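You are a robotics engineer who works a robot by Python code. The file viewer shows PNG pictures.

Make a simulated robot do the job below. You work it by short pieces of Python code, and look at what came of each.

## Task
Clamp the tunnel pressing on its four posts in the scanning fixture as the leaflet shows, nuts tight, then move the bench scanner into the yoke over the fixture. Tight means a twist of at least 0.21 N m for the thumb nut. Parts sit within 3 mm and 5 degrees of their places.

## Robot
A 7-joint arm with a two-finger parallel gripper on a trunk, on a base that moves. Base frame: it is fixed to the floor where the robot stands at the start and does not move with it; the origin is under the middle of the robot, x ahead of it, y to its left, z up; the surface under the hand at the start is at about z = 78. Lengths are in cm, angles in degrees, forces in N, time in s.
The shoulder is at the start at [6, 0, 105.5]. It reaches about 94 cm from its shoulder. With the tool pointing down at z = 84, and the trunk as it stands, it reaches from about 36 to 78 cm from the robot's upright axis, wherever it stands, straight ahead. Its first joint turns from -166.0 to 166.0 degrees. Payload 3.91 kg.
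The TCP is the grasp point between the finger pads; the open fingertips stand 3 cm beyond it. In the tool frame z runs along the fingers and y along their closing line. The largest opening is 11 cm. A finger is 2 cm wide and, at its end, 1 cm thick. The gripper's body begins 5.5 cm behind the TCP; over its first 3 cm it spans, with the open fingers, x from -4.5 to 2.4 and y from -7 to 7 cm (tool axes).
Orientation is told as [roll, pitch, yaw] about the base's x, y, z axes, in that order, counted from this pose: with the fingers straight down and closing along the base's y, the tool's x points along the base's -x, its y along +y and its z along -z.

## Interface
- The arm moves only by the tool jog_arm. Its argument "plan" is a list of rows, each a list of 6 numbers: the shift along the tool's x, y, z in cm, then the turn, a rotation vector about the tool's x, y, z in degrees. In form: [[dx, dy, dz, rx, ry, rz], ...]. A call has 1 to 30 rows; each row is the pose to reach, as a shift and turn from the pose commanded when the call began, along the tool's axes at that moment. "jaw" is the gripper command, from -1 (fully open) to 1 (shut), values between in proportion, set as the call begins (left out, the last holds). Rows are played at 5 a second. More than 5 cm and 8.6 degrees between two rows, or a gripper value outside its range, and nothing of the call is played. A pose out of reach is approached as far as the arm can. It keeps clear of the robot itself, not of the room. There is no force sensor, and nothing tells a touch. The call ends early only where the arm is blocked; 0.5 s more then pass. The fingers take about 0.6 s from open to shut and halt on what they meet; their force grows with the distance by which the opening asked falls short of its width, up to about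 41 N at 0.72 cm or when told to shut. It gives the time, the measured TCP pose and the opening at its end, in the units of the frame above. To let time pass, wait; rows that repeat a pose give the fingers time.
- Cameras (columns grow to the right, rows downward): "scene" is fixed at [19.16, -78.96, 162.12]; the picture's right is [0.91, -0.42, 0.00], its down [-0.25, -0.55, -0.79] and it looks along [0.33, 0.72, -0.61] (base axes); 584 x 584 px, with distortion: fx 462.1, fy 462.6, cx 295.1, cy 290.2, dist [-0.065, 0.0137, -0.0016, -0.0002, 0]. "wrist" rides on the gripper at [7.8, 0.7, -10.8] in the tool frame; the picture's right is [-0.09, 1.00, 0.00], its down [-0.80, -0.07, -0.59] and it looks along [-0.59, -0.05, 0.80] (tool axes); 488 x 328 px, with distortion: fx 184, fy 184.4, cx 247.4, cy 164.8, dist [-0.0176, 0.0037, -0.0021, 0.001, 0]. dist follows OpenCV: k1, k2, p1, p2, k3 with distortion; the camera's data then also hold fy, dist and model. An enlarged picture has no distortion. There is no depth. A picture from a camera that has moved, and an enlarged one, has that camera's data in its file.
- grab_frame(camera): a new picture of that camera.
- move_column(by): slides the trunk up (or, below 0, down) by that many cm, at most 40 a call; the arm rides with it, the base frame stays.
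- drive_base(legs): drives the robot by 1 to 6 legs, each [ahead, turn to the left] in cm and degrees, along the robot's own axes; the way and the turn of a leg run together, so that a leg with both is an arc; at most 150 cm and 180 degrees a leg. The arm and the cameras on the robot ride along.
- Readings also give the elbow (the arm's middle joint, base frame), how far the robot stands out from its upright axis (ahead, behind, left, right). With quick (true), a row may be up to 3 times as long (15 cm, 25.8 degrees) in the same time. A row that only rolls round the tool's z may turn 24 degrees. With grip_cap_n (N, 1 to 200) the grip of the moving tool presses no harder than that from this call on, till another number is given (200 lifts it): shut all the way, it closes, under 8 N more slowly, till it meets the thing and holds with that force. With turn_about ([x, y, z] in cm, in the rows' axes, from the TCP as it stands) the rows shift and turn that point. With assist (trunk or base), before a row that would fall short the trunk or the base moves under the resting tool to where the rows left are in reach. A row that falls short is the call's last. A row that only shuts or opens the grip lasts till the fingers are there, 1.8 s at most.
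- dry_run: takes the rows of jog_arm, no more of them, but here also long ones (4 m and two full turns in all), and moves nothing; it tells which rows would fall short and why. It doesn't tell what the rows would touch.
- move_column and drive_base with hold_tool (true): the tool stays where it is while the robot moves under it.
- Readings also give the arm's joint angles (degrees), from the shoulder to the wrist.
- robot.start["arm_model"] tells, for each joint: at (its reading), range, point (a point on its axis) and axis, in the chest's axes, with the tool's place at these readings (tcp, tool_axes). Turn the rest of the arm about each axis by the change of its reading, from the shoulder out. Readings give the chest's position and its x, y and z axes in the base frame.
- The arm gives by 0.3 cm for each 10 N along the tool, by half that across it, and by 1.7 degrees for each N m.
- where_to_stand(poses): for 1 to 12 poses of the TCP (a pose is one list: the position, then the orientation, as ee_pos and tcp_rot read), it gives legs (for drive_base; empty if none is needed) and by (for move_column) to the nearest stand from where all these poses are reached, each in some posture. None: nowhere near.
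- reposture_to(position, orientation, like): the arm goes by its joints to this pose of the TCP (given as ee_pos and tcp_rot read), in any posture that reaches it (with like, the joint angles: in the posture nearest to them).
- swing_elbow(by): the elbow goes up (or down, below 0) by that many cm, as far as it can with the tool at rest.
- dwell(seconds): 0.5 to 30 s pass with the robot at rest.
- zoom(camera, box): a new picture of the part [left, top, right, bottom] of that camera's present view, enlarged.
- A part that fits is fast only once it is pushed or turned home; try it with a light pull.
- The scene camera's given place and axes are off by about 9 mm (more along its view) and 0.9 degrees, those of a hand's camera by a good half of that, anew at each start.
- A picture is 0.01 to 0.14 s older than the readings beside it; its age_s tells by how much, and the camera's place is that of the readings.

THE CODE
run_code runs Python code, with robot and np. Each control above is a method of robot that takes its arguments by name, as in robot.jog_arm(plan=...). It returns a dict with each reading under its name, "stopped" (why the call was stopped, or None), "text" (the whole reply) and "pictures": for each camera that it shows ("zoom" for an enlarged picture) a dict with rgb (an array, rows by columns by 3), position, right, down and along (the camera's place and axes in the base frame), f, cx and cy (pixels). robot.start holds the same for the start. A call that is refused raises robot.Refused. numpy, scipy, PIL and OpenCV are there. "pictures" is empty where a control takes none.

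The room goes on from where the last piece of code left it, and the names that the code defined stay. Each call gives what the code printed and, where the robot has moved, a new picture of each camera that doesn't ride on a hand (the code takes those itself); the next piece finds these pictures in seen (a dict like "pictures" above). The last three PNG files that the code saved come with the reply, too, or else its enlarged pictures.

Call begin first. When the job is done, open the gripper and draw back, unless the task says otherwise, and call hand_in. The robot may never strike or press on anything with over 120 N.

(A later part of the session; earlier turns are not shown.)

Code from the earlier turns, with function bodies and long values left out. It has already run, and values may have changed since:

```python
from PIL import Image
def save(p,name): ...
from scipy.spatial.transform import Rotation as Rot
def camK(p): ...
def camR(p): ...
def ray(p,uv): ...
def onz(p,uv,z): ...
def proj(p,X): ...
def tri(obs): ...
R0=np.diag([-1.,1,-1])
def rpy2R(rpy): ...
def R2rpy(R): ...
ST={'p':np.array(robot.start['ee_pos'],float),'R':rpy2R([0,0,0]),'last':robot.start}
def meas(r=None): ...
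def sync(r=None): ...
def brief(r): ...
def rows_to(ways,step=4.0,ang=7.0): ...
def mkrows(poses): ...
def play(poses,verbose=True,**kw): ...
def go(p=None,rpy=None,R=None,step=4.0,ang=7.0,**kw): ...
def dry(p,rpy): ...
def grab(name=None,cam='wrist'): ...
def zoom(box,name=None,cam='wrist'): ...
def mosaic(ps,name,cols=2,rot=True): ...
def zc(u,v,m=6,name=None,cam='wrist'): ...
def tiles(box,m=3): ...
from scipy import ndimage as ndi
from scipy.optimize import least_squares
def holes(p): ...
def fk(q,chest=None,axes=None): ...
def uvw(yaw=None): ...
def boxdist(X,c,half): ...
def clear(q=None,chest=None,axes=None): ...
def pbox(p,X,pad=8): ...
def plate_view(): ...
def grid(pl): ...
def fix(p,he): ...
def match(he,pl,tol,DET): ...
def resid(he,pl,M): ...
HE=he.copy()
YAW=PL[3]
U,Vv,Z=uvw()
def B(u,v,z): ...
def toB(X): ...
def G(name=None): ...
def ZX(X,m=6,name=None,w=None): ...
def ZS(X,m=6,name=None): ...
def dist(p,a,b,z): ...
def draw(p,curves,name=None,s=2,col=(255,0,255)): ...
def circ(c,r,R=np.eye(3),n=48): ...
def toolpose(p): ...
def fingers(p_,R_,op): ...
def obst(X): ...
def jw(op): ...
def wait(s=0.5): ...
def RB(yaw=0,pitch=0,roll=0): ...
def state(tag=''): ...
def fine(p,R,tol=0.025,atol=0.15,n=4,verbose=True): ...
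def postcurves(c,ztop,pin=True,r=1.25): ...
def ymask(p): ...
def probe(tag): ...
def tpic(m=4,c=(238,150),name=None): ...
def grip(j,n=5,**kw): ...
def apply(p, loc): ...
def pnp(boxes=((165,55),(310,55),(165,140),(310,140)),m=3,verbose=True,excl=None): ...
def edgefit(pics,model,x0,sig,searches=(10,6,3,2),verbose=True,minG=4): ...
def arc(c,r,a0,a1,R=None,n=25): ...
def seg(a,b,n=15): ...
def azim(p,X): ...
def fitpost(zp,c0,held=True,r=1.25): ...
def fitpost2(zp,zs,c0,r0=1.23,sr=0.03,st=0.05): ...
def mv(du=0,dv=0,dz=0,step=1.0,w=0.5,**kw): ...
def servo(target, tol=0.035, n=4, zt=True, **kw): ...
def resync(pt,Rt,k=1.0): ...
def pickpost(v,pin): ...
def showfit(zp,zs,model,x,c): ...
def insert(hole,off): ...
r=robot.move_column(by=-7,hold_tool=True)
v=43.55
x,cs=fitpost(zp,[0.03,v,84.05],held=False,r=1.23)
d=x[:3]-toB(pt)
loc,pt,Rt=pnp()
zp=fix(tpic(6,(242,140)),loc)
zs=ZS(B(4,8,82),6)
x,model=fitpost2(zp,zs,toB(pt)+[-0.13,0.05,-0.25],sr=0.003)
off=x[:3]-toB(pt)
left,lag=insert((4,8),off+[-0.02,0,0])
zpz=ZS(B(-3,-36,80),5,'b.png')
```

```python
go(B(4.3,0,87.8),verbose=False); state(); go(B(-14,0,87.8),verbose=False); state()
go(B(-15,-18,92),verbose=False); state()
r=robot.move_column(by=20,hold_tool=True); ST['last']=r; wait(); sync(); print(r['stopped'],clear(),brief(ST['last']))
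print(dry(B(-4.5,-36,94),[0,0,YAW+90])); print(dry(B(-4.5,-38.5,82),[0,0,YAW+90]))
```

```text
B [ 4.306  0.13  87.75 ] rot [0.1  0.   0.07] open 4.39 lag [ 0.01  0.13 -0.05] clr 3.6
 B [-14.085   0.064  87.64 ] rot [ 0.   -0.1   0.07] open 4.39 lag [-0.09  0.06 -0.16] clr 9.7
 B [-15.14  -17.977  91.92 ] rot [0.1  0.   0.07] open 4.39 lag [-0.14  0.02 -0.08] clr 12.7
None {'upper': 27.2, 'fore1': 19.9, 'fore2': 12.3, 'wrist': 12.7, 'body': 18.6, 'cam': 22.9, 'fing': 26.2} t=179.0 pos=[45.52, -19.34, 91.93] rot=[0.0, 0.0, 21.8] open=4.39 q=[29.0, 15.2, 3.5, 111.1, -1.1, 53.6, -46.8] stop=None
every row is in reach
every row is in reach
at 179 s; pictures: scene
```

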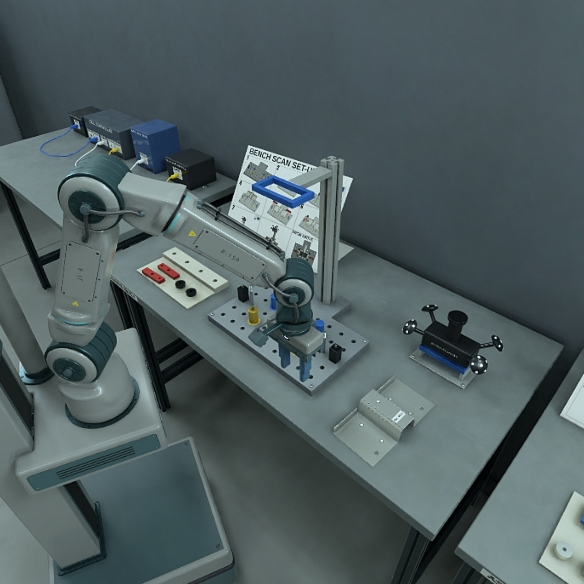

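```python
go(B(-6,-37,94),R=RB(0),jaw=jw(8),verbose=False); wait(); state()
w1=G(); P1=[ZX(B(-4.5,-38.5,79),2.6,w=w1)]
go(B(-4.5,-36,93),R=RB(90),verbose=False); wait(); state(); print(brief(ST['last']))
w2=G(); P2=[ZX(B(-4.5,-38.5,79),2.2,w=w2)]
draw(P1[0],[],'a.png');draw(P2[0],[],'b.png');
```

```text
B [ -5.985 -37.009  93.9  ] rot [ 0.   -0.1  -0.03] open 7.98 lag [ 0.01 -0.01 -0.1 ] clr 15.1
 B [ -4.362 -35.987  93.22 ] rot [ 0.3  -0.1  89.97] open 7.98 lag [0.14 0.01 0.22] clr 16.7
t=184.5 pos=[62.15, -32.09, 93.22] rot=[0.3, -0.1, 111.7] open=7.98 q=[39.3, 47.0, 19.9, 58.1, -14.8, 77.3, -133.7] stop=None
at 185 s; pictures: scene, a.png, b.png
```

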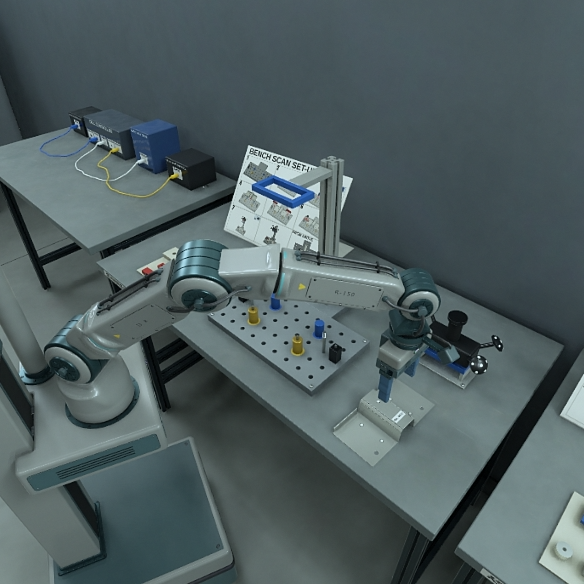

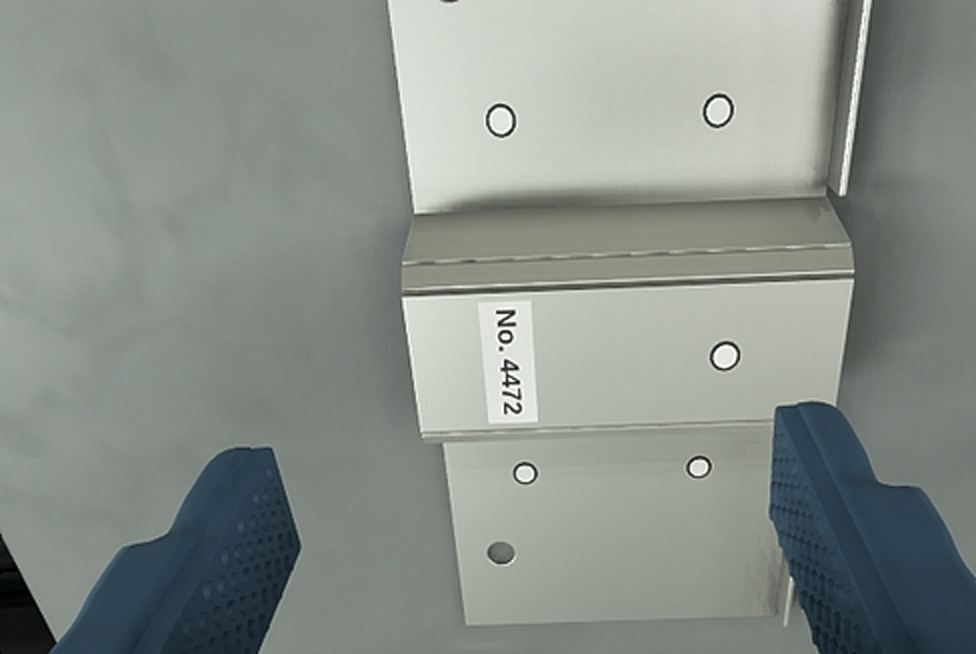

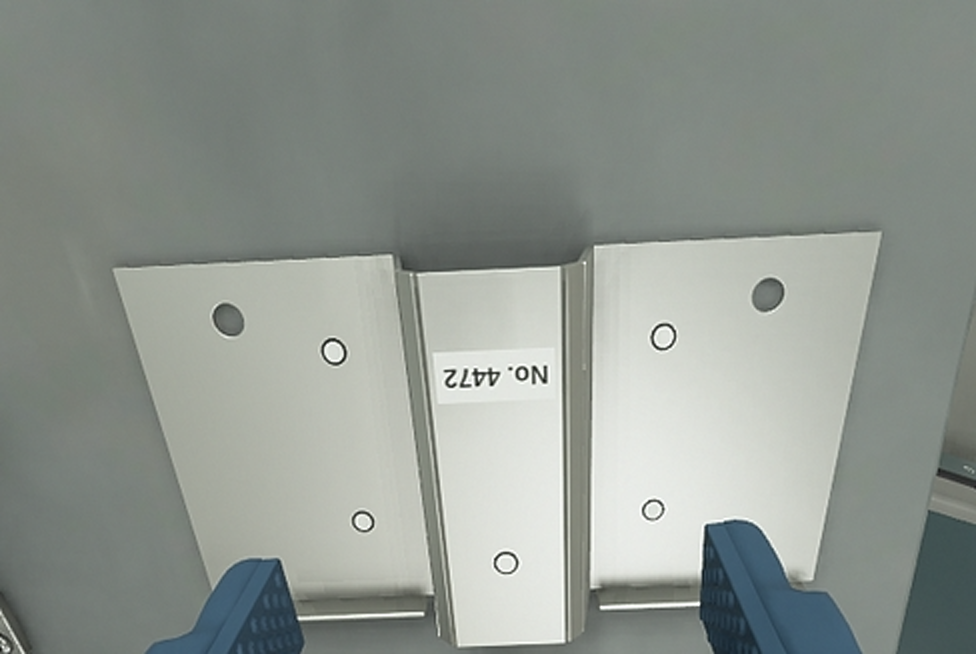

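```python
h=lambda a,b:((a+0.5)/2-0.5,(b+0.5)/2-0.5)
p1,p2=P1[0],P2[0]
O={'holeFar':[(p1,h(501,552)),(p2,h(228,319)),(zpz,(423.5,269))],
'holeNear':[(p2,h(768,294)),(zpz,(200.5,487.5))],
'dotFarF':[(p1,h(525,473)),(p2,h(334,351)),(zpz,(365.5,293.5))],
'dotFarB':[(p1,h(699,467)),(p2,h(363,521)),(zpz,(267,222))],
'dotNearF':[(p1,h(501,120)),(p2,h(664,336)),(zpz,(226.5,428))],
'dotNearB':[(p1,h(718,110)),(p2,h(653,510)),(zpz,(127,348.5))],
'dotTop':[(p1,h(725,356)),(p2,h(506,563)),(zpz,(207.5,233))],
'cornerFar':[(p1,h(465,625)),(p2,h(113,268)),(zpz,(487,253))],
'cornerNear':[(p2,h(881,232)),(zpz,(183,556))],
'footNear':[(p1,h(414,213)),(p2,h(594,246)),(zpz,(305,433))],
'wallNear':[(p1,h(402,264)),(p2,h(585,261)),(zpz,(322,386))],
'topNear':[(p1,h(403,297)),(p2,h(562,267)),(zpz,(332,371))],
'topFar':[(p1,h(421,433)),(p2,h(417,273)),(zpz,(380,319))],
'topNearB':[(p1,h(853,279)),(p2,h(566,642)),(zpz,(131,220))],
'flangeTop':[(p1,h(845,194)),(p2,h(600,611)),(zpz,(102,266))]}
PP={}
for k,o in O.items():
    X,e=tri(o); PP[k]=toB(X); print(k,PP[k],np.round(e,2))
print(np.linalg.norm(PP['holeFar']-PP['holeNear']), dist(p2,h(752,294),h(784,294),78.2))
```

```text
holeFar [  3.406 -39.28   78.148] [0.07 0.12 0.05]
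holeNear [-12.628 -38.516  78.229] [0.06 0.06]
dotFarF [  0.458 -38.121  78.185] [0.08 0.11 0.04]
dotFarB [  0.78  -32.589  78.108] [0.07 0.11 0.05]
dotNearF [ -9.547 -37.618  78.21 ] [0.09 0.11 0.03]
dotNearB [ -9.264 -32.107  78.185] [0.06 0.08 0.03]
dotTop [ -4.253 -32.351  81.762] [0.07 0.1  0.03]
cornerFar [  6.245 -40.917  78.192] [0.1  0.1  0.07]
cornerNear [-15.644 -39.817  78.234] [0.05 0.05]
footNear [ -7.547 -40.204  78.339] [0.07 0.09 0.03]
wallNear [ -7.084 -40.254  81.265] [0.1  0.12 0.03]
topNear [ -6.47  -40.27   81.736] [0.11 0.11 0.  ]
topFar [ -2.903 -40.426  81.835] [0.09 0.15 0.09]
topNearB [ -5.923 -29.329  81.711] [0.12 0.07 0.07]
flangeTop [ -7.257 -29.021  79.341] [0.05 0.04 0.01]
16.052888321864447 0.9384546858490045
at 185 s; pictures: none, as the robot has not moved
```

```python
go(B(-4.42,-34.75,86),R=RB(87.27),step=2,verbose=False); wait()
go(B(-4.42,-34.75,81.95),step=1,verbose=False); wait(); state()
w=G('a.png'); ZS(B(-4.5,-35,80),5,'b.png')
pt,Rt=toolpose(w)
zA=ZX(B(*PP['holeFar']),6,w=w); zB=ZX(B(*PP['holeNear']),6,w=w)
a=draw(zA,[circ(B(*PP['holeFar']),0.48)],s=1); b=draw(zB,[circ(B(*PP['holeNear']),0.48)],s=1); Image.fromarray(np.hstack([a,b])).save('c.png')
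```

```text
B [ -4.283 -34.63   82.1  ] rot [-0.1   0.2  86.97] open 7.98 lag [0.14 0.12 0.15] clr 16.8
at 188 s; pictures: scene, a.png, b.png, c.png
```

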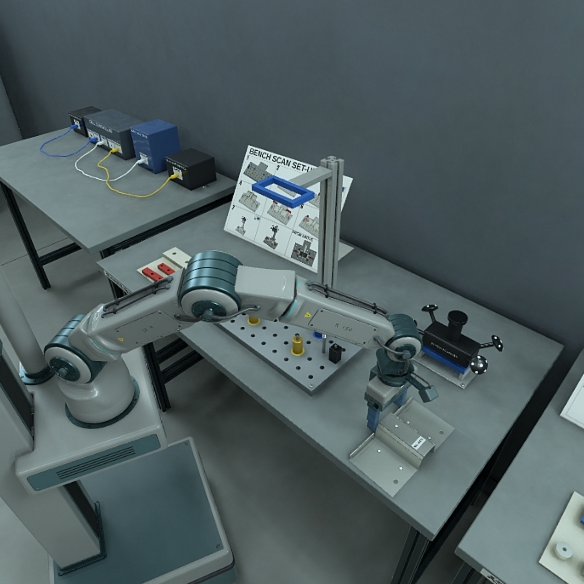

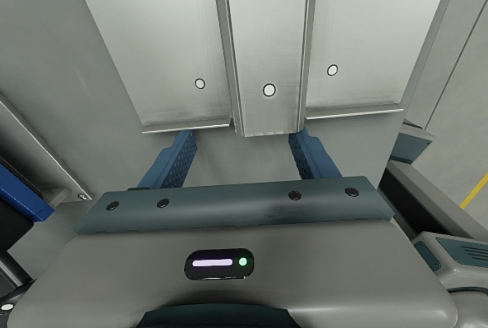

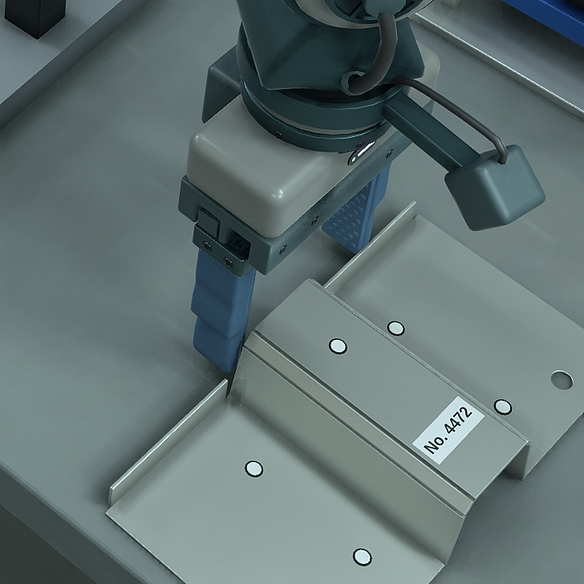

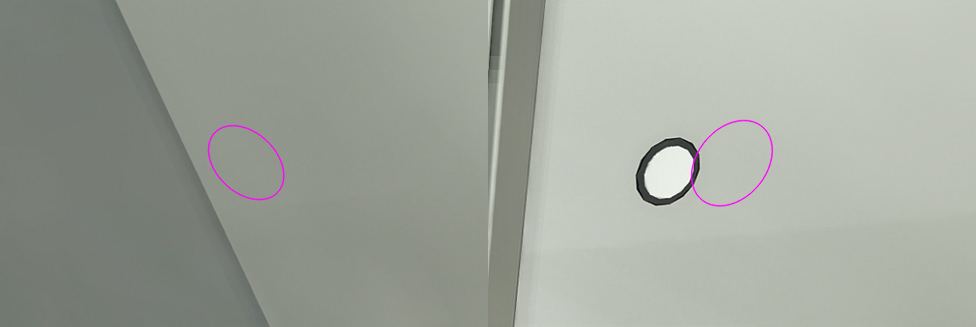

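```python
zq=ZS(B(-4.5,-35,80),5)
for k,uv in dict(dotTop=(338,346),dotFarB=(396,328),dotFarF=(503,407),dotNearB=(254,469),dotNearF=(362,557),holeFar=(562,379)).items():
    X=toB(onz(zq,uv,PP[k][2])); print(k,X,X-PP[k])
mv(dz=3,step=1,w=0); state(); mv(dz=8,step=3); state()
ZS(B(-4.5,-42,80),4,'b.png'); w=G('a.png')
```

```text
dotTop [ -6.822 -38.836  81.762] [-2.57  -6.485  0.   ]
dotFarB [ -1.785 -39.051  78.108] [-2.565 -6.463  0.   ]
dotFarF [ -2.107 -44.589  78.185] [-2.565 -6.469  0.   ]
dotNearB [-11.865 -38.619  78.185] [-2.6   -6.513  0.   ]
dotNearF [-12.135 -44.113  78.21 ] [-2.588 -6.495  0.   ]
holeFar [  0.895 -45.7    78.148] [-2.511 -6.42   0.   ]
 B [ -4.226 -34.836  85.03 ] rot [-0.1   0.2  86.97] open 7.98 lag [ 0.19 -0.09  0.08] clr 16.5
 B [ -4.317 -34.606  92.96 ] rot [-0.1   0.2  87.07] open 7.98 lag [0.1  0.14 0.01] clr 16.2
at 191 s; pictures: scene, b.png, a.png
```

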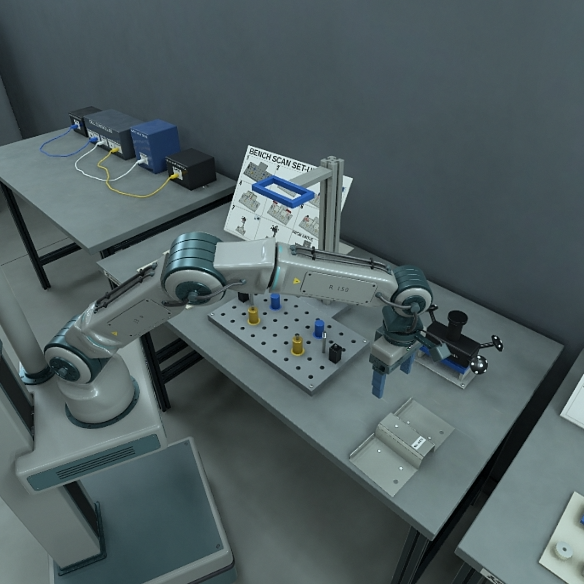

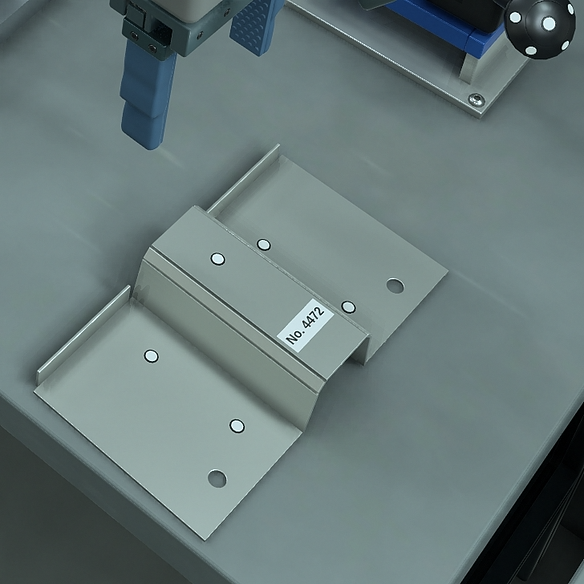

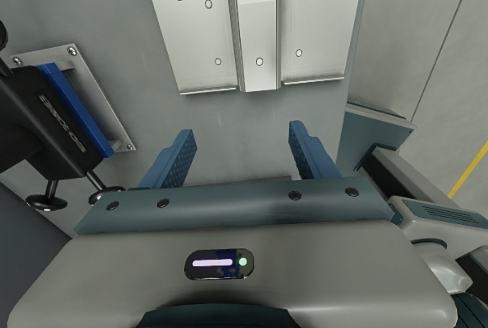

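```python
D=np.array([-2.57,-6.48,0]); PQ={k:v+D for k,v in PP.items()}
def checkpress(name='a.png'):
    w=G(); z_=fix(zc(255,82,2),HE)
    draw(z_,[circ(B(*PQ[k]),0.48 if k.startswith('hole') else 0.4) for k in PQ if k[:3] in('hol','dot')],name); return z_
go(B(-6.99,-41.25,90),step=3,verbose=False); wait(); state()
checkpress('a.png')
go(B(-6.99,-41.25,85.5),step=2,verbose=False); wait(); state()
checkpress('b.png');
```

```text
B [ -6.843 -41.296  90.07 ] rot [-0.1   0.2  87.07] open 7.98 lag [ 0.15 -0.05  0.07] clr 19.9
 B [ -6.946 -41.201  85.53 ] rot [-0.1   0.2  87.07] open 7.98 lag [0.04 0.05 0.03] clr 20.3
at 194 s; pictures: scene, a.png, b.png
```

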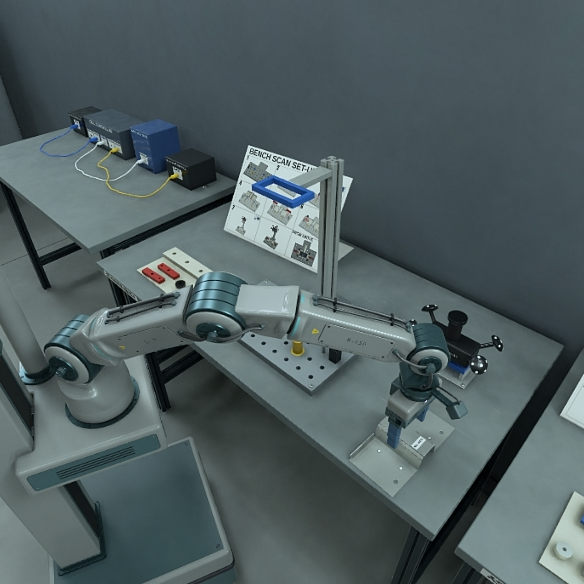

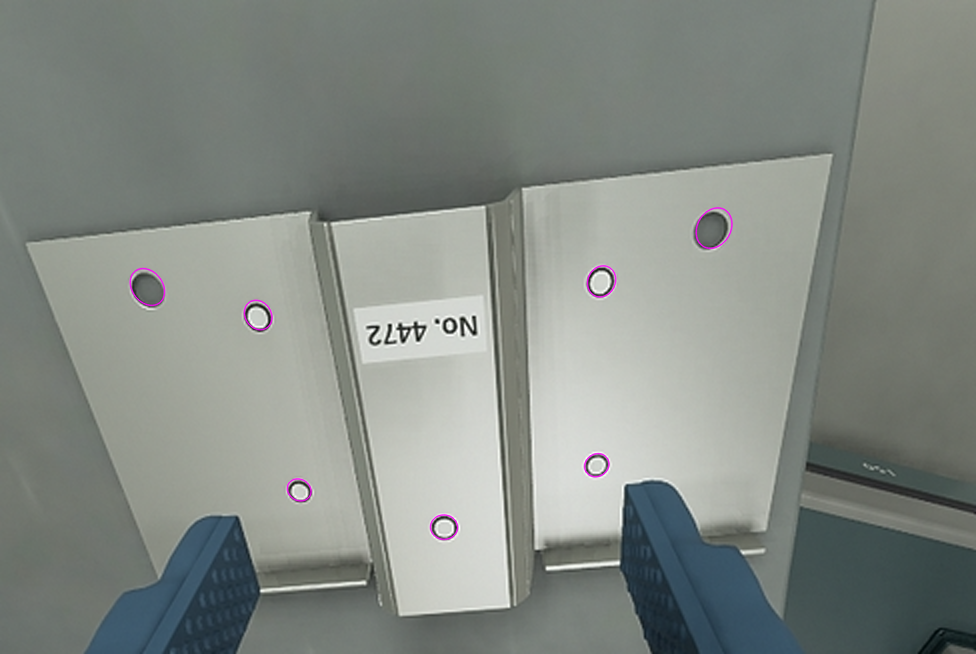

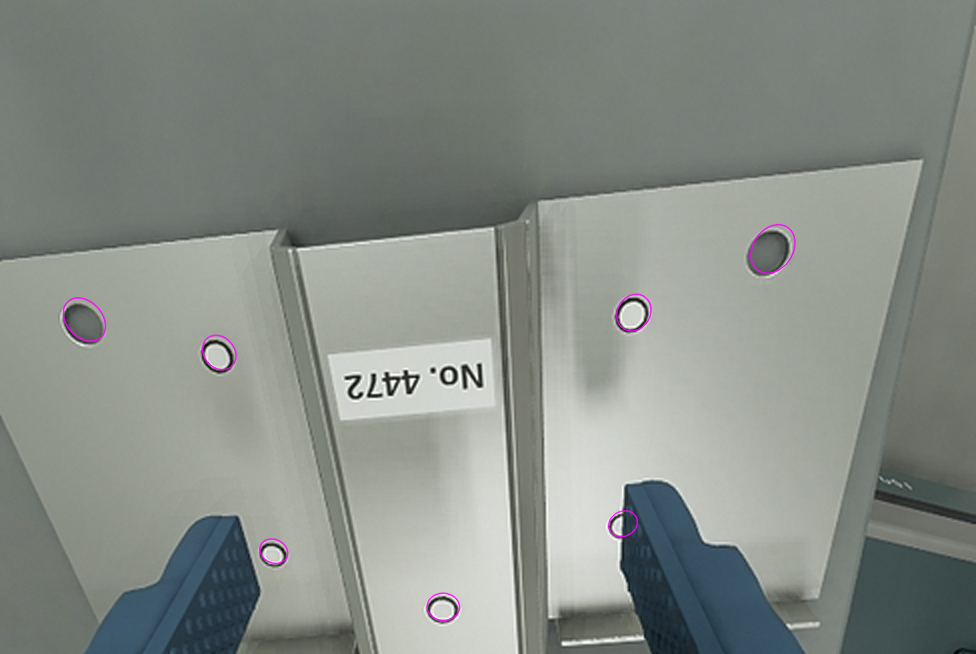

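```python
go(B(-7.02,-41.25,81.85),R=RB(87.45),step=1,verbose=False); wait(); state()
z_=checkpress('a.png')
def dots(p,keys,P,r=0.36):
    out={}
    for k in keys:
        x=edgefit([p],lambda x,_:[circ(B(x[0],x[1],P[k][2]),x[2],n=24)],[P[k][0],P[k][1],r],[0.3,0.3,0.02],searches=(4,3,2),verbose=False); out[k]=x
    return out
dd=dots(z_,['dotFarF','dotNearF'],PQ); print({k:v[:2]-PQ[k][:2] for k,v in dd.items()})
```

```text
B [ -6.992 -41.237  81.89 ] rot [-0.1   0.2  87.07] open 7.98 lag [0.03 0.01 0.04] clr 20.8
{'dotFarF': array([-0.022, -0.058]), 'dotNearF': array([-0.034, -0.118])}
at 195 s; pictures: scene, a.png
```

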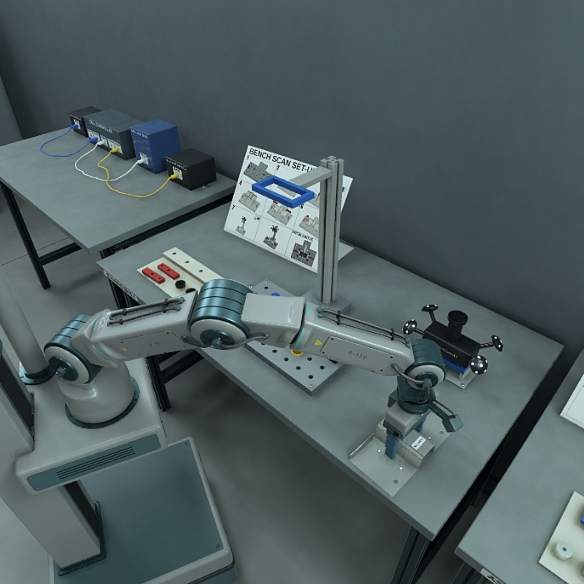

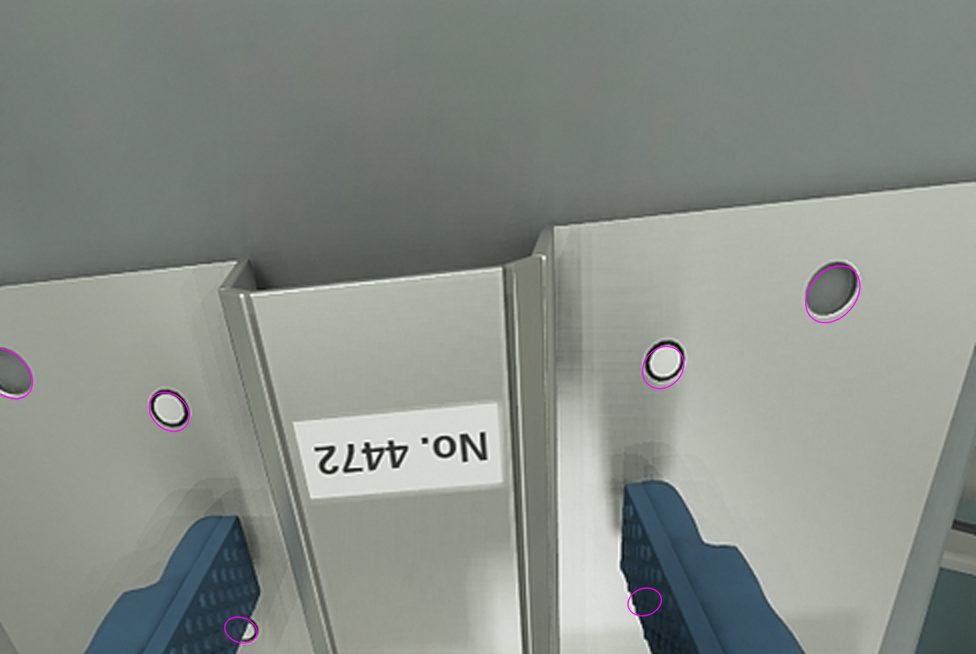

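```python
grip(1,7,grip_cap_n=38); wait(); state()
za=fix(zc(235,82,1.8),HE)
mv(dz=1.5,step=0.5); state()
zb=fix(zc(235,82,1.8),HE)
Image.fromarray(np.vstack([za['rgb'],zb['rgb']])).save('a.png'); ZS(B(-7,-41,81),5,'b.png');
```

```text
B [ -6.836 -41.439  81.95 ] rot [-0.1   0.3  87.47] open 5.47 lag [ 0.18 -0.19  0.1 ] clr 20.8
 B [ -6.905 -41.314  83.42 ] rot [ 0.    0.2  87.37] open 5.47 lag [ 0.12 -0.06  0.07] clr 20.6
at 199 s; pictures: scene, a.png, b.png
```

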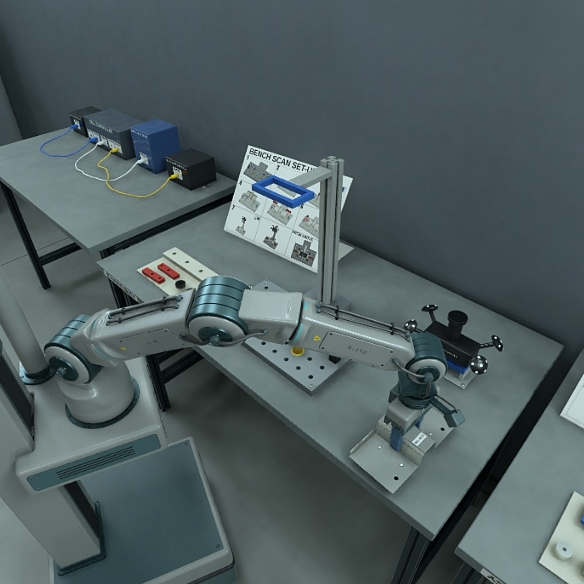

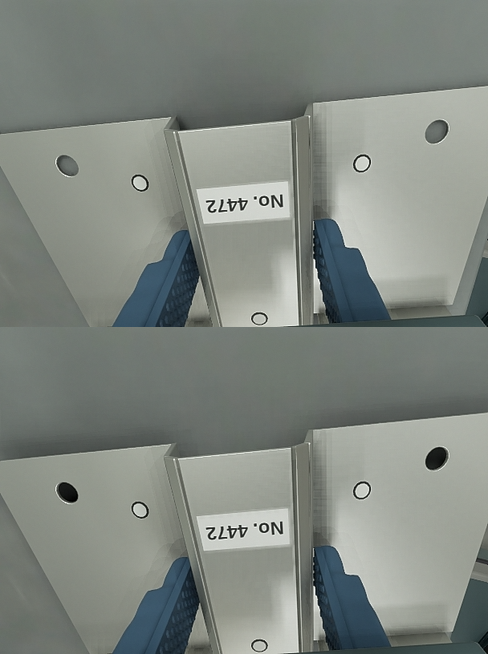

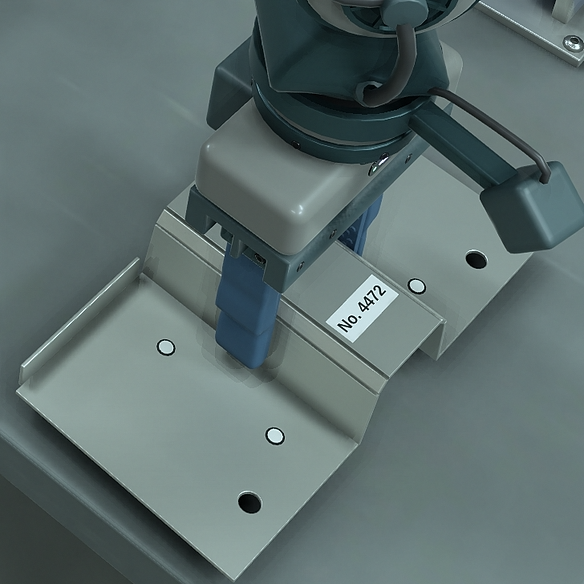

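```python
go(B(-8,-38,93),step=2,verbose=False); state()
go(B(-11,-30,93),R=RB(0),step=2,ang=5,verbose=False); state()
go(B(-14,-12,93),step=2.5,verbose=False); state()
r=robot.move_column(by=-21,hold_tool=True); ST['last']=r; wait(); print(r['stopped']); state()
go(B(-13,0,92),step=2.5,verbose=False); wait(); state(); print(brief(ST['last']))
zb2=fix(zc(235,82,1.8),HE); Image.fromarray(np.vstack([zb['rgb'],zb2['rgb']])).save('a.png')
```

```text
B [ -7.833 -38.135  93.08 ] rot [ 0.    0.2  87.37] open 5.47 lag [ 0.17 -0.13  0.08] clr 19.2
 B [-10.87  -30.035  93.06 ] rot [-0.2   0.    0.17] open 5.47 lag [ 0.13 -0.03  0.06] clr 15.8
 B [-13.86  -11.931  92.93 ] rot [-0.1   0.    0.27] open 5.47 lag [ 0.14  0.07 -0.07] clr 8.0
None
 B [-13.844 -11.97   92.93 ] rot [-0.1   0.   -0.23] open 5.47 lag [ 0.16  0.03 -0.07] clr 7.9
 B [-12.82   -0.084  92.04 ] rot [-0.1   0.   -0.23] open 5.47 lag [ 0.18 -0.08  0.04] clr 6.1
t=213.0 pos=[41.0, -1.87, 92.04] rot=[-0.1, 0.0, 21.5] open=5.47 q=[16.3, -6.1, 12.0, 100.8, 1.2, 85.1, -26.0] stop=None
at 213 s; pictures: scene, a.png
```

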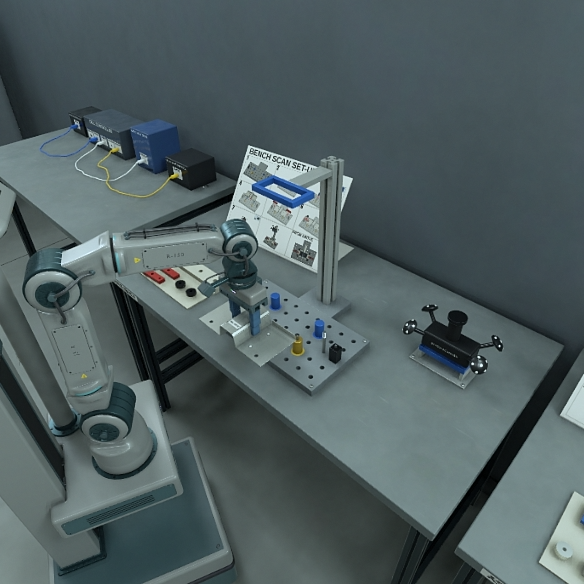

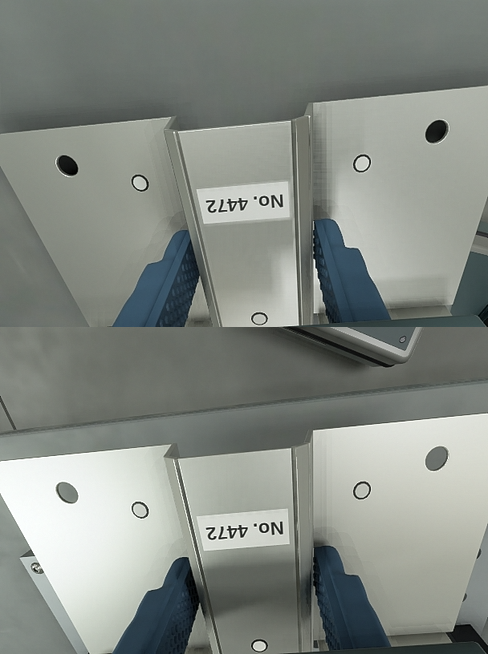

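```python
c0=(PP['holeFar']+PP['holeNear'])/2; ey=(PP['holeNear']-PP['holeFar']); ey[2]=0; ey/=np.linalg.norm(ey); ex=np.array([ey[1],-ey[0],0])
for k,v in PP.items(): print(k,np.array([(v-c0)@ex-4,(v-c0)@ey,v[2]-78.05]))
def pframe(x):
    Rb=np.array([U,Vv,Z]).T@Rot.from_euler('xyz',x[3:6],degrees=True).as_matrix(); return B(*x[:3]),Rb
def pfeat(x,names):
    o,Rb=pframe(x); F={'hR':([-4,-8,0.15],0.5),'hL':([-4,8,0.15],0.5),'fR':([-3,-5,0.15],0.36),'fL':([-3,5,0.15],0.36),'bR':([2.5,-5,0.15],0.36),'bL':([2.5,5,0.15],0.36),'t':([2.5,0,3.68],0.36)}
    return [circ(o+Rb@np.array(F[n][0]),F[n][1],Rb,n=20) for n in names]
x0=np.r_[toB(meas()[0])+[-0.1,0,-3.85],0,0,0]
w=G(); ZP=[ZX(pfeat(x0,['hR'])[0].mean(0)+Vv*1.5,5,w=w),ZX(pfeat(x0,['hL'])[0].mean(0)-Vv*1.5,5,w=w),ZX(pfeat(x0,['t'])[0].mean(0),6,w=w),ZS(B(*x0[:3]),6)]
NM=[['hR','fR'],['hL','fL'],['t'],['hR','fR','bR']]
mos=[draw(p,pfeat(x0,n),s=1) for p,n in zip(ZP,NM)]
mosaic([{'rgb':m} for m in mos[:3]],'a.png',rot=False); draw(ZP[3],pfeat(x0,NM[3]),'b.png',s=1.5);
```

```text
holeFar [-4.    -8.026  0.098]
holeNear [-4.     8.026  0.179]
dotFarF [-2.982 -5.026  0.135]
dotFarB [ 2.558 -5.085  0.058]
dotNearF [-2.957  4.991  0.16 ]
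dotNearB [2.562 4.971 0.135]
dotTop [ 2.556 -0.046  3.712]
cornerFar [ -5.5   -10.94    0.142]
cornerNear [-5.444 10.977  0.184]
footNear [-5.444  2.87   0.289]
wallNear [-5.472  2.406  3.215]
topNear [-5.46   1.791  3.686]
topFar [-5.445 -1.779  3.785]
topNearB [5.495 1.766 3.661]
flangeTop [5.74  3.113 1.291]
at 213 s; pictures: a.png, b.png
```

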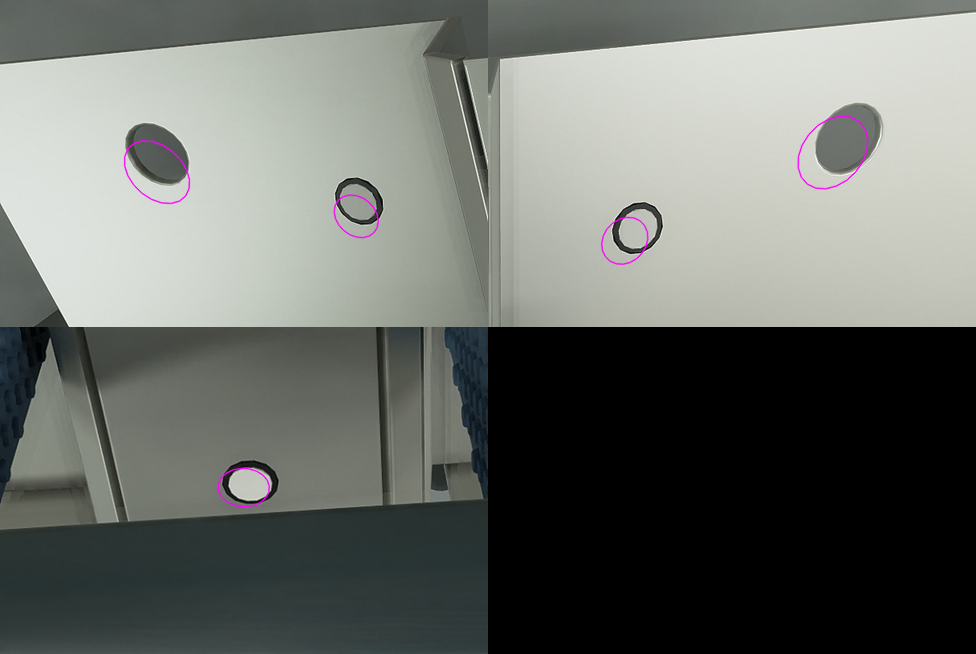

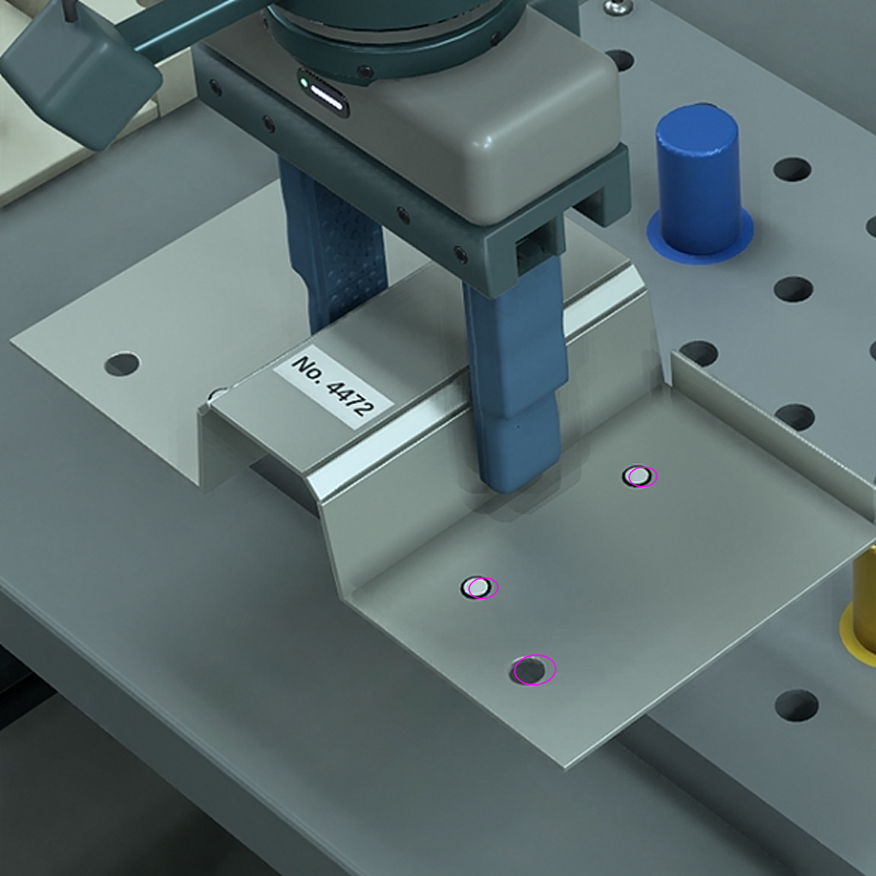

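```python
FP={'hR':[-4,-8,0.15],'hL':[-4,8,0.15],'fR':[-2.97,-5,0.15],'fL':[-2.97,5,0.15],'bR':[2.55,-5,0.15],'bL':[2.55,5,0.15],'t':[2.55,0,3.68]}
def ringc(p,uv,rad):
    g=p['rgb'].astype(np.float32).mean(2); u,v=int(round(uv[0])),int(round(uv[1])); r_=int(rad)
    y0,x0_=max(v-r_,0),max(u-r_,0); sub=g[y0:v+r_+1,x0_:u+r_+1]
    th=(np.percentile(sub,2)+np.median(sub))/2
    m=ndi.binary_closing(sub<th,iterations=1); m=ndi.binary_fill_holes(m); lab,n=ndi.label(m)
    best=None
    for i in range(1,n+1):
        mm=lab==i
        if mm[0].any() or mm[-1].any() or mm[:,0].any() or mm[:,-1].any(): continue
        if best is None or mm.sum()>best.sum(): best=mm
    if best is None: return None
    cy,cx=ndi.center_of_mass(best); return np.array([cx+x0_,cy+y0])
hh=lambda a,b,s:((a+0.5)/s-0.5,(b+0.5)/s-0.5)
ow=[(ZP[0],'hR',(157,154)),(ZP[0],'fR',ringc(ZP[0],(359,201),40)),(ZP[1],'hL',(361,139)),(ZP[1],'fL',ringc(ZP[1],(149,228),40)),(ZP[2],'t',(250.5,155))]
osn=[(ZP[3],'hR',hh(528,670,1.5)),(ZP[3],'hL',hh(122,364,1.5)),(ZP[3],'fR',ringc(ZP[3],hh(476,587,1.5),16)),(ZP[3],'bR',ringc(ZP[3],hh(637,476,1.5),16))]
print([o[2] for o in ow+osn])
def fres(x):
    o,Rb=pframe(x[:6])
    return np.r_[np.concatenate([(proj(fix(p,x[6:]),o+Rb@np.array(FP[n]))[0]-uv)/1.0 for p,n,uv in ow]),np.concatenate([(proj(p,o+Rb@np.array(FP[n]))[0]-uv)/0.5 for p,n,uv in osn]),x[6:9]/0.09,x[9:]/0.12]
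s=least_squares(fres,np.r_[x0,np.zeros(6)]); print(s.x,s.fun)
o,Rb=pframe(s.x[:6]); pt,Rt=toolpose(fix(ZP[0],s.x[6:])); print('tool',toB(pt),R2rpy(Rt)-[0,0,YAW])
PinT=(Rt.T@(o-pt),Rt.T@Rb); print(PinT[0],Rot.from_matrix(R0@PinT[1]).as_euler('xyz',degrees=True))
```

```text
[(157, 154), array([358.725, 200.711]), (361, 139), array([148.982, 227.59 ]), (250.5, 155), (351.8333333333333, 446.5), (81.16666666666667, 242.5), array([316.845, 393.014]), array([424.224, 319.569])]
[-13.059  -0.007  88.181   0.234   0.601  -0.315  -0.051   0.054   0.123   0.011  -0.011  -0.   ] [-0.827  0.204  0.282  1.379  1.001 -0.375 -0.056  1.655 -0.505 -2.362 -2.012  1.675 -1.026  0.577  1.23  -1.592  1.552 -0.745 -0.57   0.605  1.366
  0.089 -0.092 -0.004]
tool [-12.806  -0.061  91.986] [-0.091 -0.003 -0.195]
[0.254 0.06  3.806] [ 0.325  0.604 -0.119]
at 213 s; pictures: none, as the robot has not moved
```

```python
ST['p'],ST['R']=pt,Rt
go(B(-12.8,-0.06,89.75),R=RB(0.1),step=1,verbose=False); wait(); state()
for u in (-9,-5.5,-2.5,0.25):
    go(B(u,-0.06,89.75),step=1.2,verbose=False); state()
    if min(clear().values())<1.2 or ST['last']['stopped']: break
wait(); print(clear())
loc,pt,Rt=pnp(boxes=((165,55),(310,55),(82,55),(406,55)))
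w=G('a.png'); zs=ZS(B(-1,-2,85),5,'b.png'); ZS(B(0,0,114),4,'c.png');
```

```text
B [-12.668   0.027  89.85 ] rot [0.   0.1  0.27] open 5.47 lag [0.13 0.09 0.1 ] clr 7.3
 B [-9.032  0.128 89.82 ] rot [ 0.3  -0.1   0.27] open 5.47 lag [-0.03  0.19  0.07] clr 4.8
 B [-5.566  0.103 89.7  ] rot [ 0.3  -0.2   0.27] open 5.47 lag [-0.07  0.16 -0.05] clr 3.1
 B [-2.381 -0.09  89.86 ] rot [ 0.3  -0.2   0.27] open 5.47 lag [ 0.12 -0.03  0.11] clr 2.6
 B [ 0.26  -0.163 89.84 ] rot [ 0.2  -0.1   0.27] open 5.47 lag [ 0.01 -0.1   0.09] clr 2.4
{'upper': 24.9, 'fore1': 14.3, 'fore2': 2.4, 'wrist': 2.7, 'body': 10.6, 'cam': 13.9, 'fing': 11.6}
pnp n 8 med 0.05 corr [-0.007  0.101 -0.052  0.033  0.043  0.02 ] tool [ 0.235  0.029 89.905] [ 0.291 -0.197  0.243]
at 219 s; pictures: scene, a.png, b.png, c.png
```

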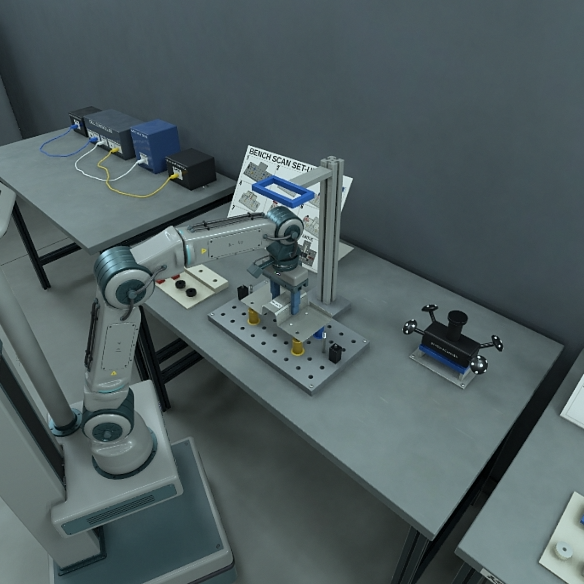

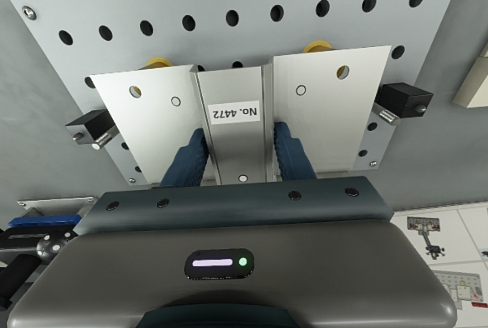

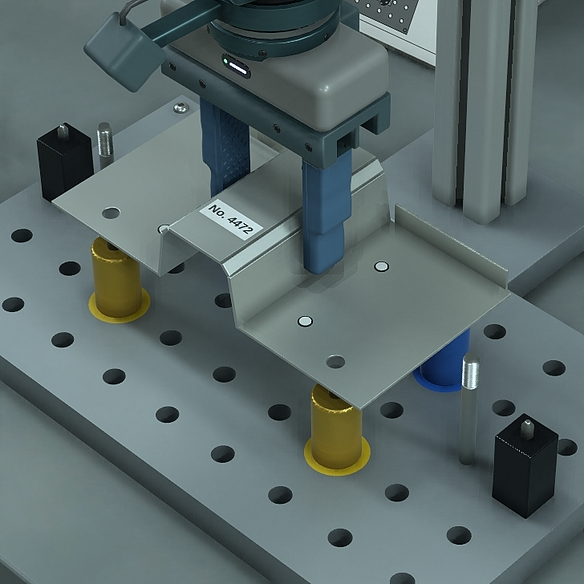

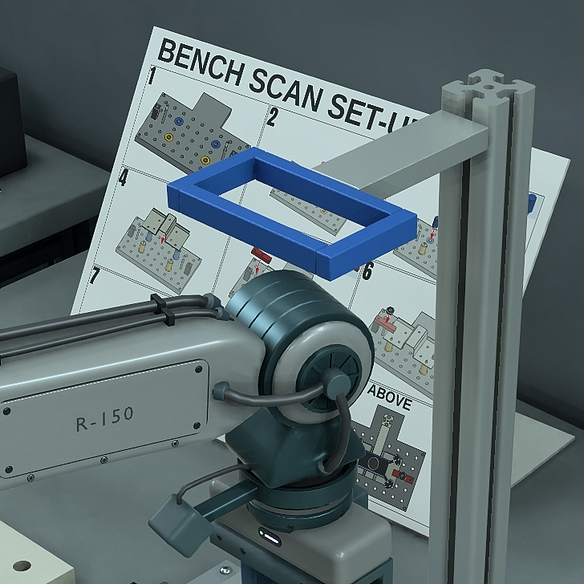

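```python
PB=((165,55),(310,55),(82,55),(406,55))
mv(dv=-0.07,dz=-0.5,step=0.5); mv(dz=-0.4,step=0.5)
loc,pt,Rt=pnp(boxes=PB)
def pinview(name='a.png'):
    w=G(); a=fix(zc(135,88,6),HE); b=fix(zc(340,70,6),HE); s_=ZS(B(-2,0,84),5)
    mosaic([a,b],name,rot=False); save(s_,'b.png')
pinview()
```

```text
pnp n 8 med 0.04 corr [ 0.113  0.175 -0.049  0.035  0.051  0.078] tool [ 0.282 -0.056 88.995] [ 0.307 -0.104  0.246]
at 221 s; pictures: scene, a.png, b.png
```

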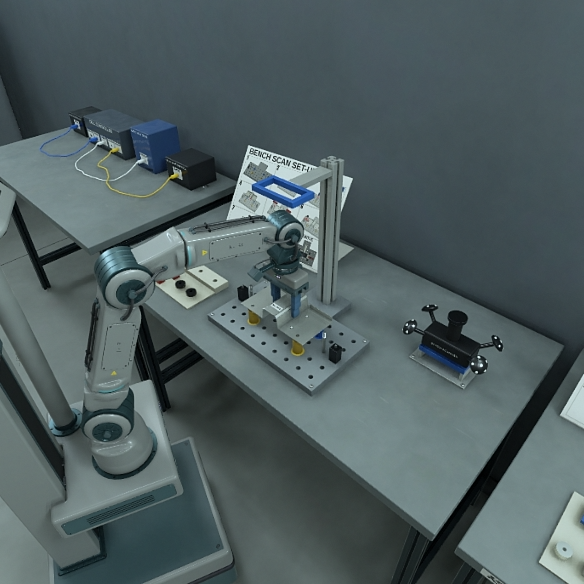

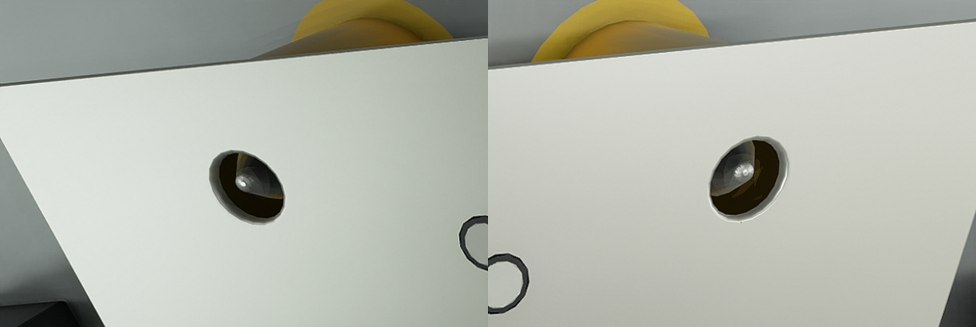

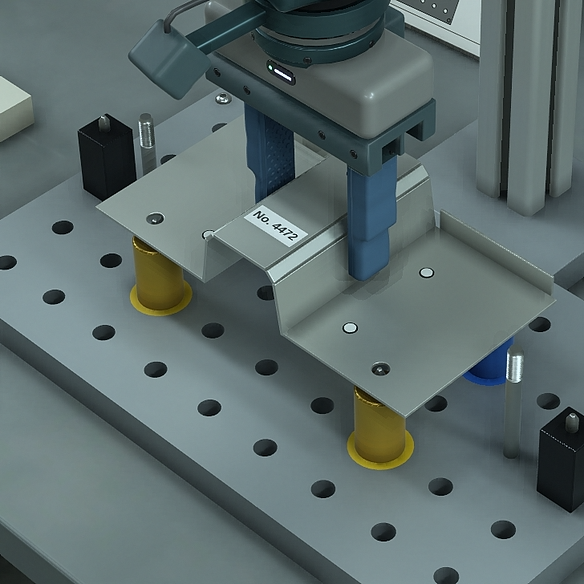

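```python
mv(du=-0.06,dz=-0.35,step=0.5)
for d in (-0.35,-0.3,-0.2,-0.15):
    loc,pt,Rt=pnp(boxes=PB,verbose=False); print(toB(pt),toB(ST['p']),R2rpy(Rt)-[0,0,YAW]); mv(dz=d)
loc,pt,Rt=pnp(boxes=PB,verbose=False); print(toB(pt),toB(ST['p']),R2rpy(Rt)-[0,0,YAW])
pinview()
```

```text
[ 0.168 -0.055 88.625] [ 0.19 -0.13 88.5 ] [ 0.292 -0.164  0.248]
[ 0.212 -0.056 88.259] [ 0.19 -0.13 88.15] [ 0.292 -0.146  0.25 ]
[ 0.16  -0.005 88.023] [ 0.19 -0.13 87.85] [ 0.037 -0.149  0.257]
[ 0.203 -0.011 87.958] [ 0.19 -0.13 87.65] [-0.08   0.269  0.225]
[ 0.203 -0.012 87.957] [ 0.19 -0.13 87.5 ] [-0.082  0.257  0.215]
at 226 s; pictures: scene, a.png, b.png
```

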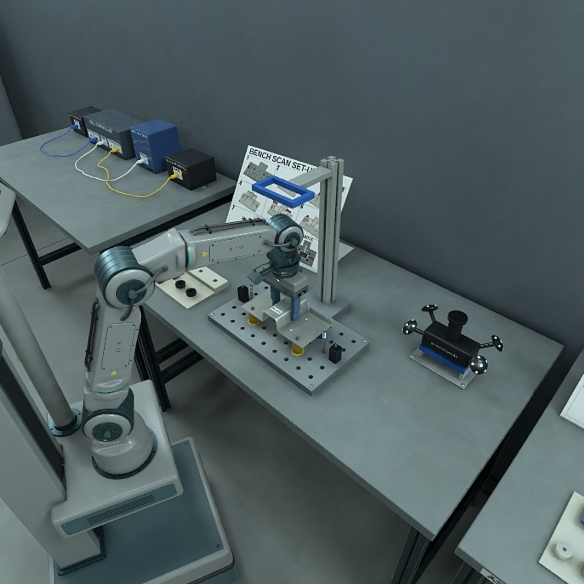

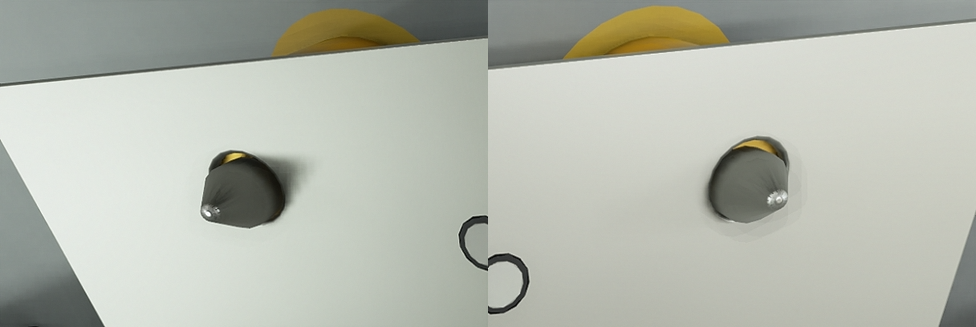

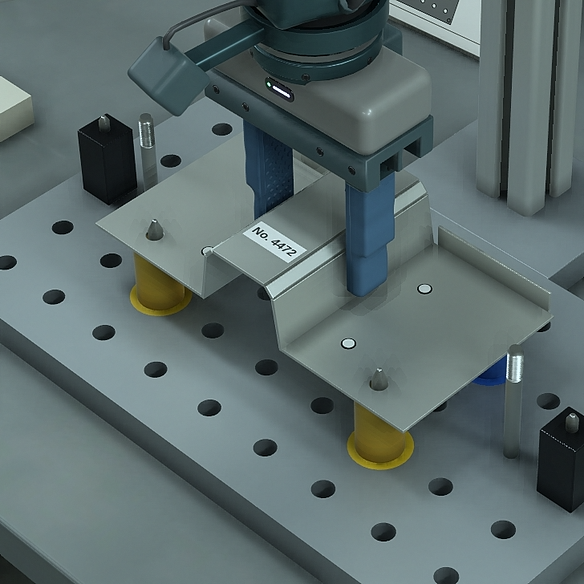

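```python
mv(dz=0.33,w=0); grip(jw(7.2),6); wait(); mv(dz=1.2,step=0.6,w=0); state()
go(B(-13,0,89.2),step=2,verbose=False); state()
ZS(B(0,0,84),4,'b.png')
go(B(-12,20,92),R=RB(-30),verbose=False); state()
go(B(-6.36,44.45,88),R=RB(-89.7),jaw=jw(3.2),verbose=False); wait(); state(); print(brief(ST['last']))
SW,SL=2.14,8.8
def sframe(x):
    Rb=np.array([U,Vv,Z]).T@Rot.from_euler('xyz',x[3:6],degrees=True).as_matrix(); return B(*x[:3]),Rb
def strapc(x):
    # origin: centre hole on the top face; +y toward the heel hole
    o,Rb=sframe(x); c=[o+Rb@np.array([a*SW/2,b*SL/2,0]) for a,b in [(1,1),(1,-1),(-1,-1),(-1,1)]]
    return [circ(o,0.47,Rb,n=24),circ(o+Rb[:,1]*3.6,0.39,Rb,n=24)]+[seg(c[i],c[(i+1)%4],20)[1:-1] for i in range(4)]
w=G(); zp=ZX(B(-6.36,44.45,79.9),3,w=w)
x=edgefit([zp],lambda x,k:strapc(x),[-6.36,44.45,79.9,0,0,0.3],[0.3,0.3,0.2,0.05,0.05,2]); draw(zp,strapc(x),'a.png'); print(x[:3]-toB(toolpose(zp)[0]))
```

```text
B [ 0.284 -0.183 89.08 ] rot [0.   0.   0.37] open 7.18 lag [ 0.09 -0.05  0.05] clr 3.0
 B [-13.047   0.049  89.24 ] rot [ 0.   -0.1   0.37] open 7.18 lag [-0.05  0.05  0.04] clr 8.0
 B [-12.073  20.05   92.35 ] rot [  0.4    0.1  -29.83] open 7.18 lag [-0.07  0.05  0.35] clr 12.4
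 B [-6.551 44.546 88.05 ] rot [  0.     0.1  -89.23] open 3.17 lag [-0.19  0.1   0.05] clr 22.0
t=235.7 pos=[30.3, 41.91, 88.05] rot=[0.0, 0.1, -67.5] open=3.17 q=[-22.0, 20.4, 51.6, 82.6, -15.9, 84.6, 140.9] stop=None
fit [-6.574 44.236 79.389  0.007  0.001  0.207] n 104 med 0.52
[ 0.132 -0.246 -8.758]
at 236 s; pictures: scene, b.png, a.png
```

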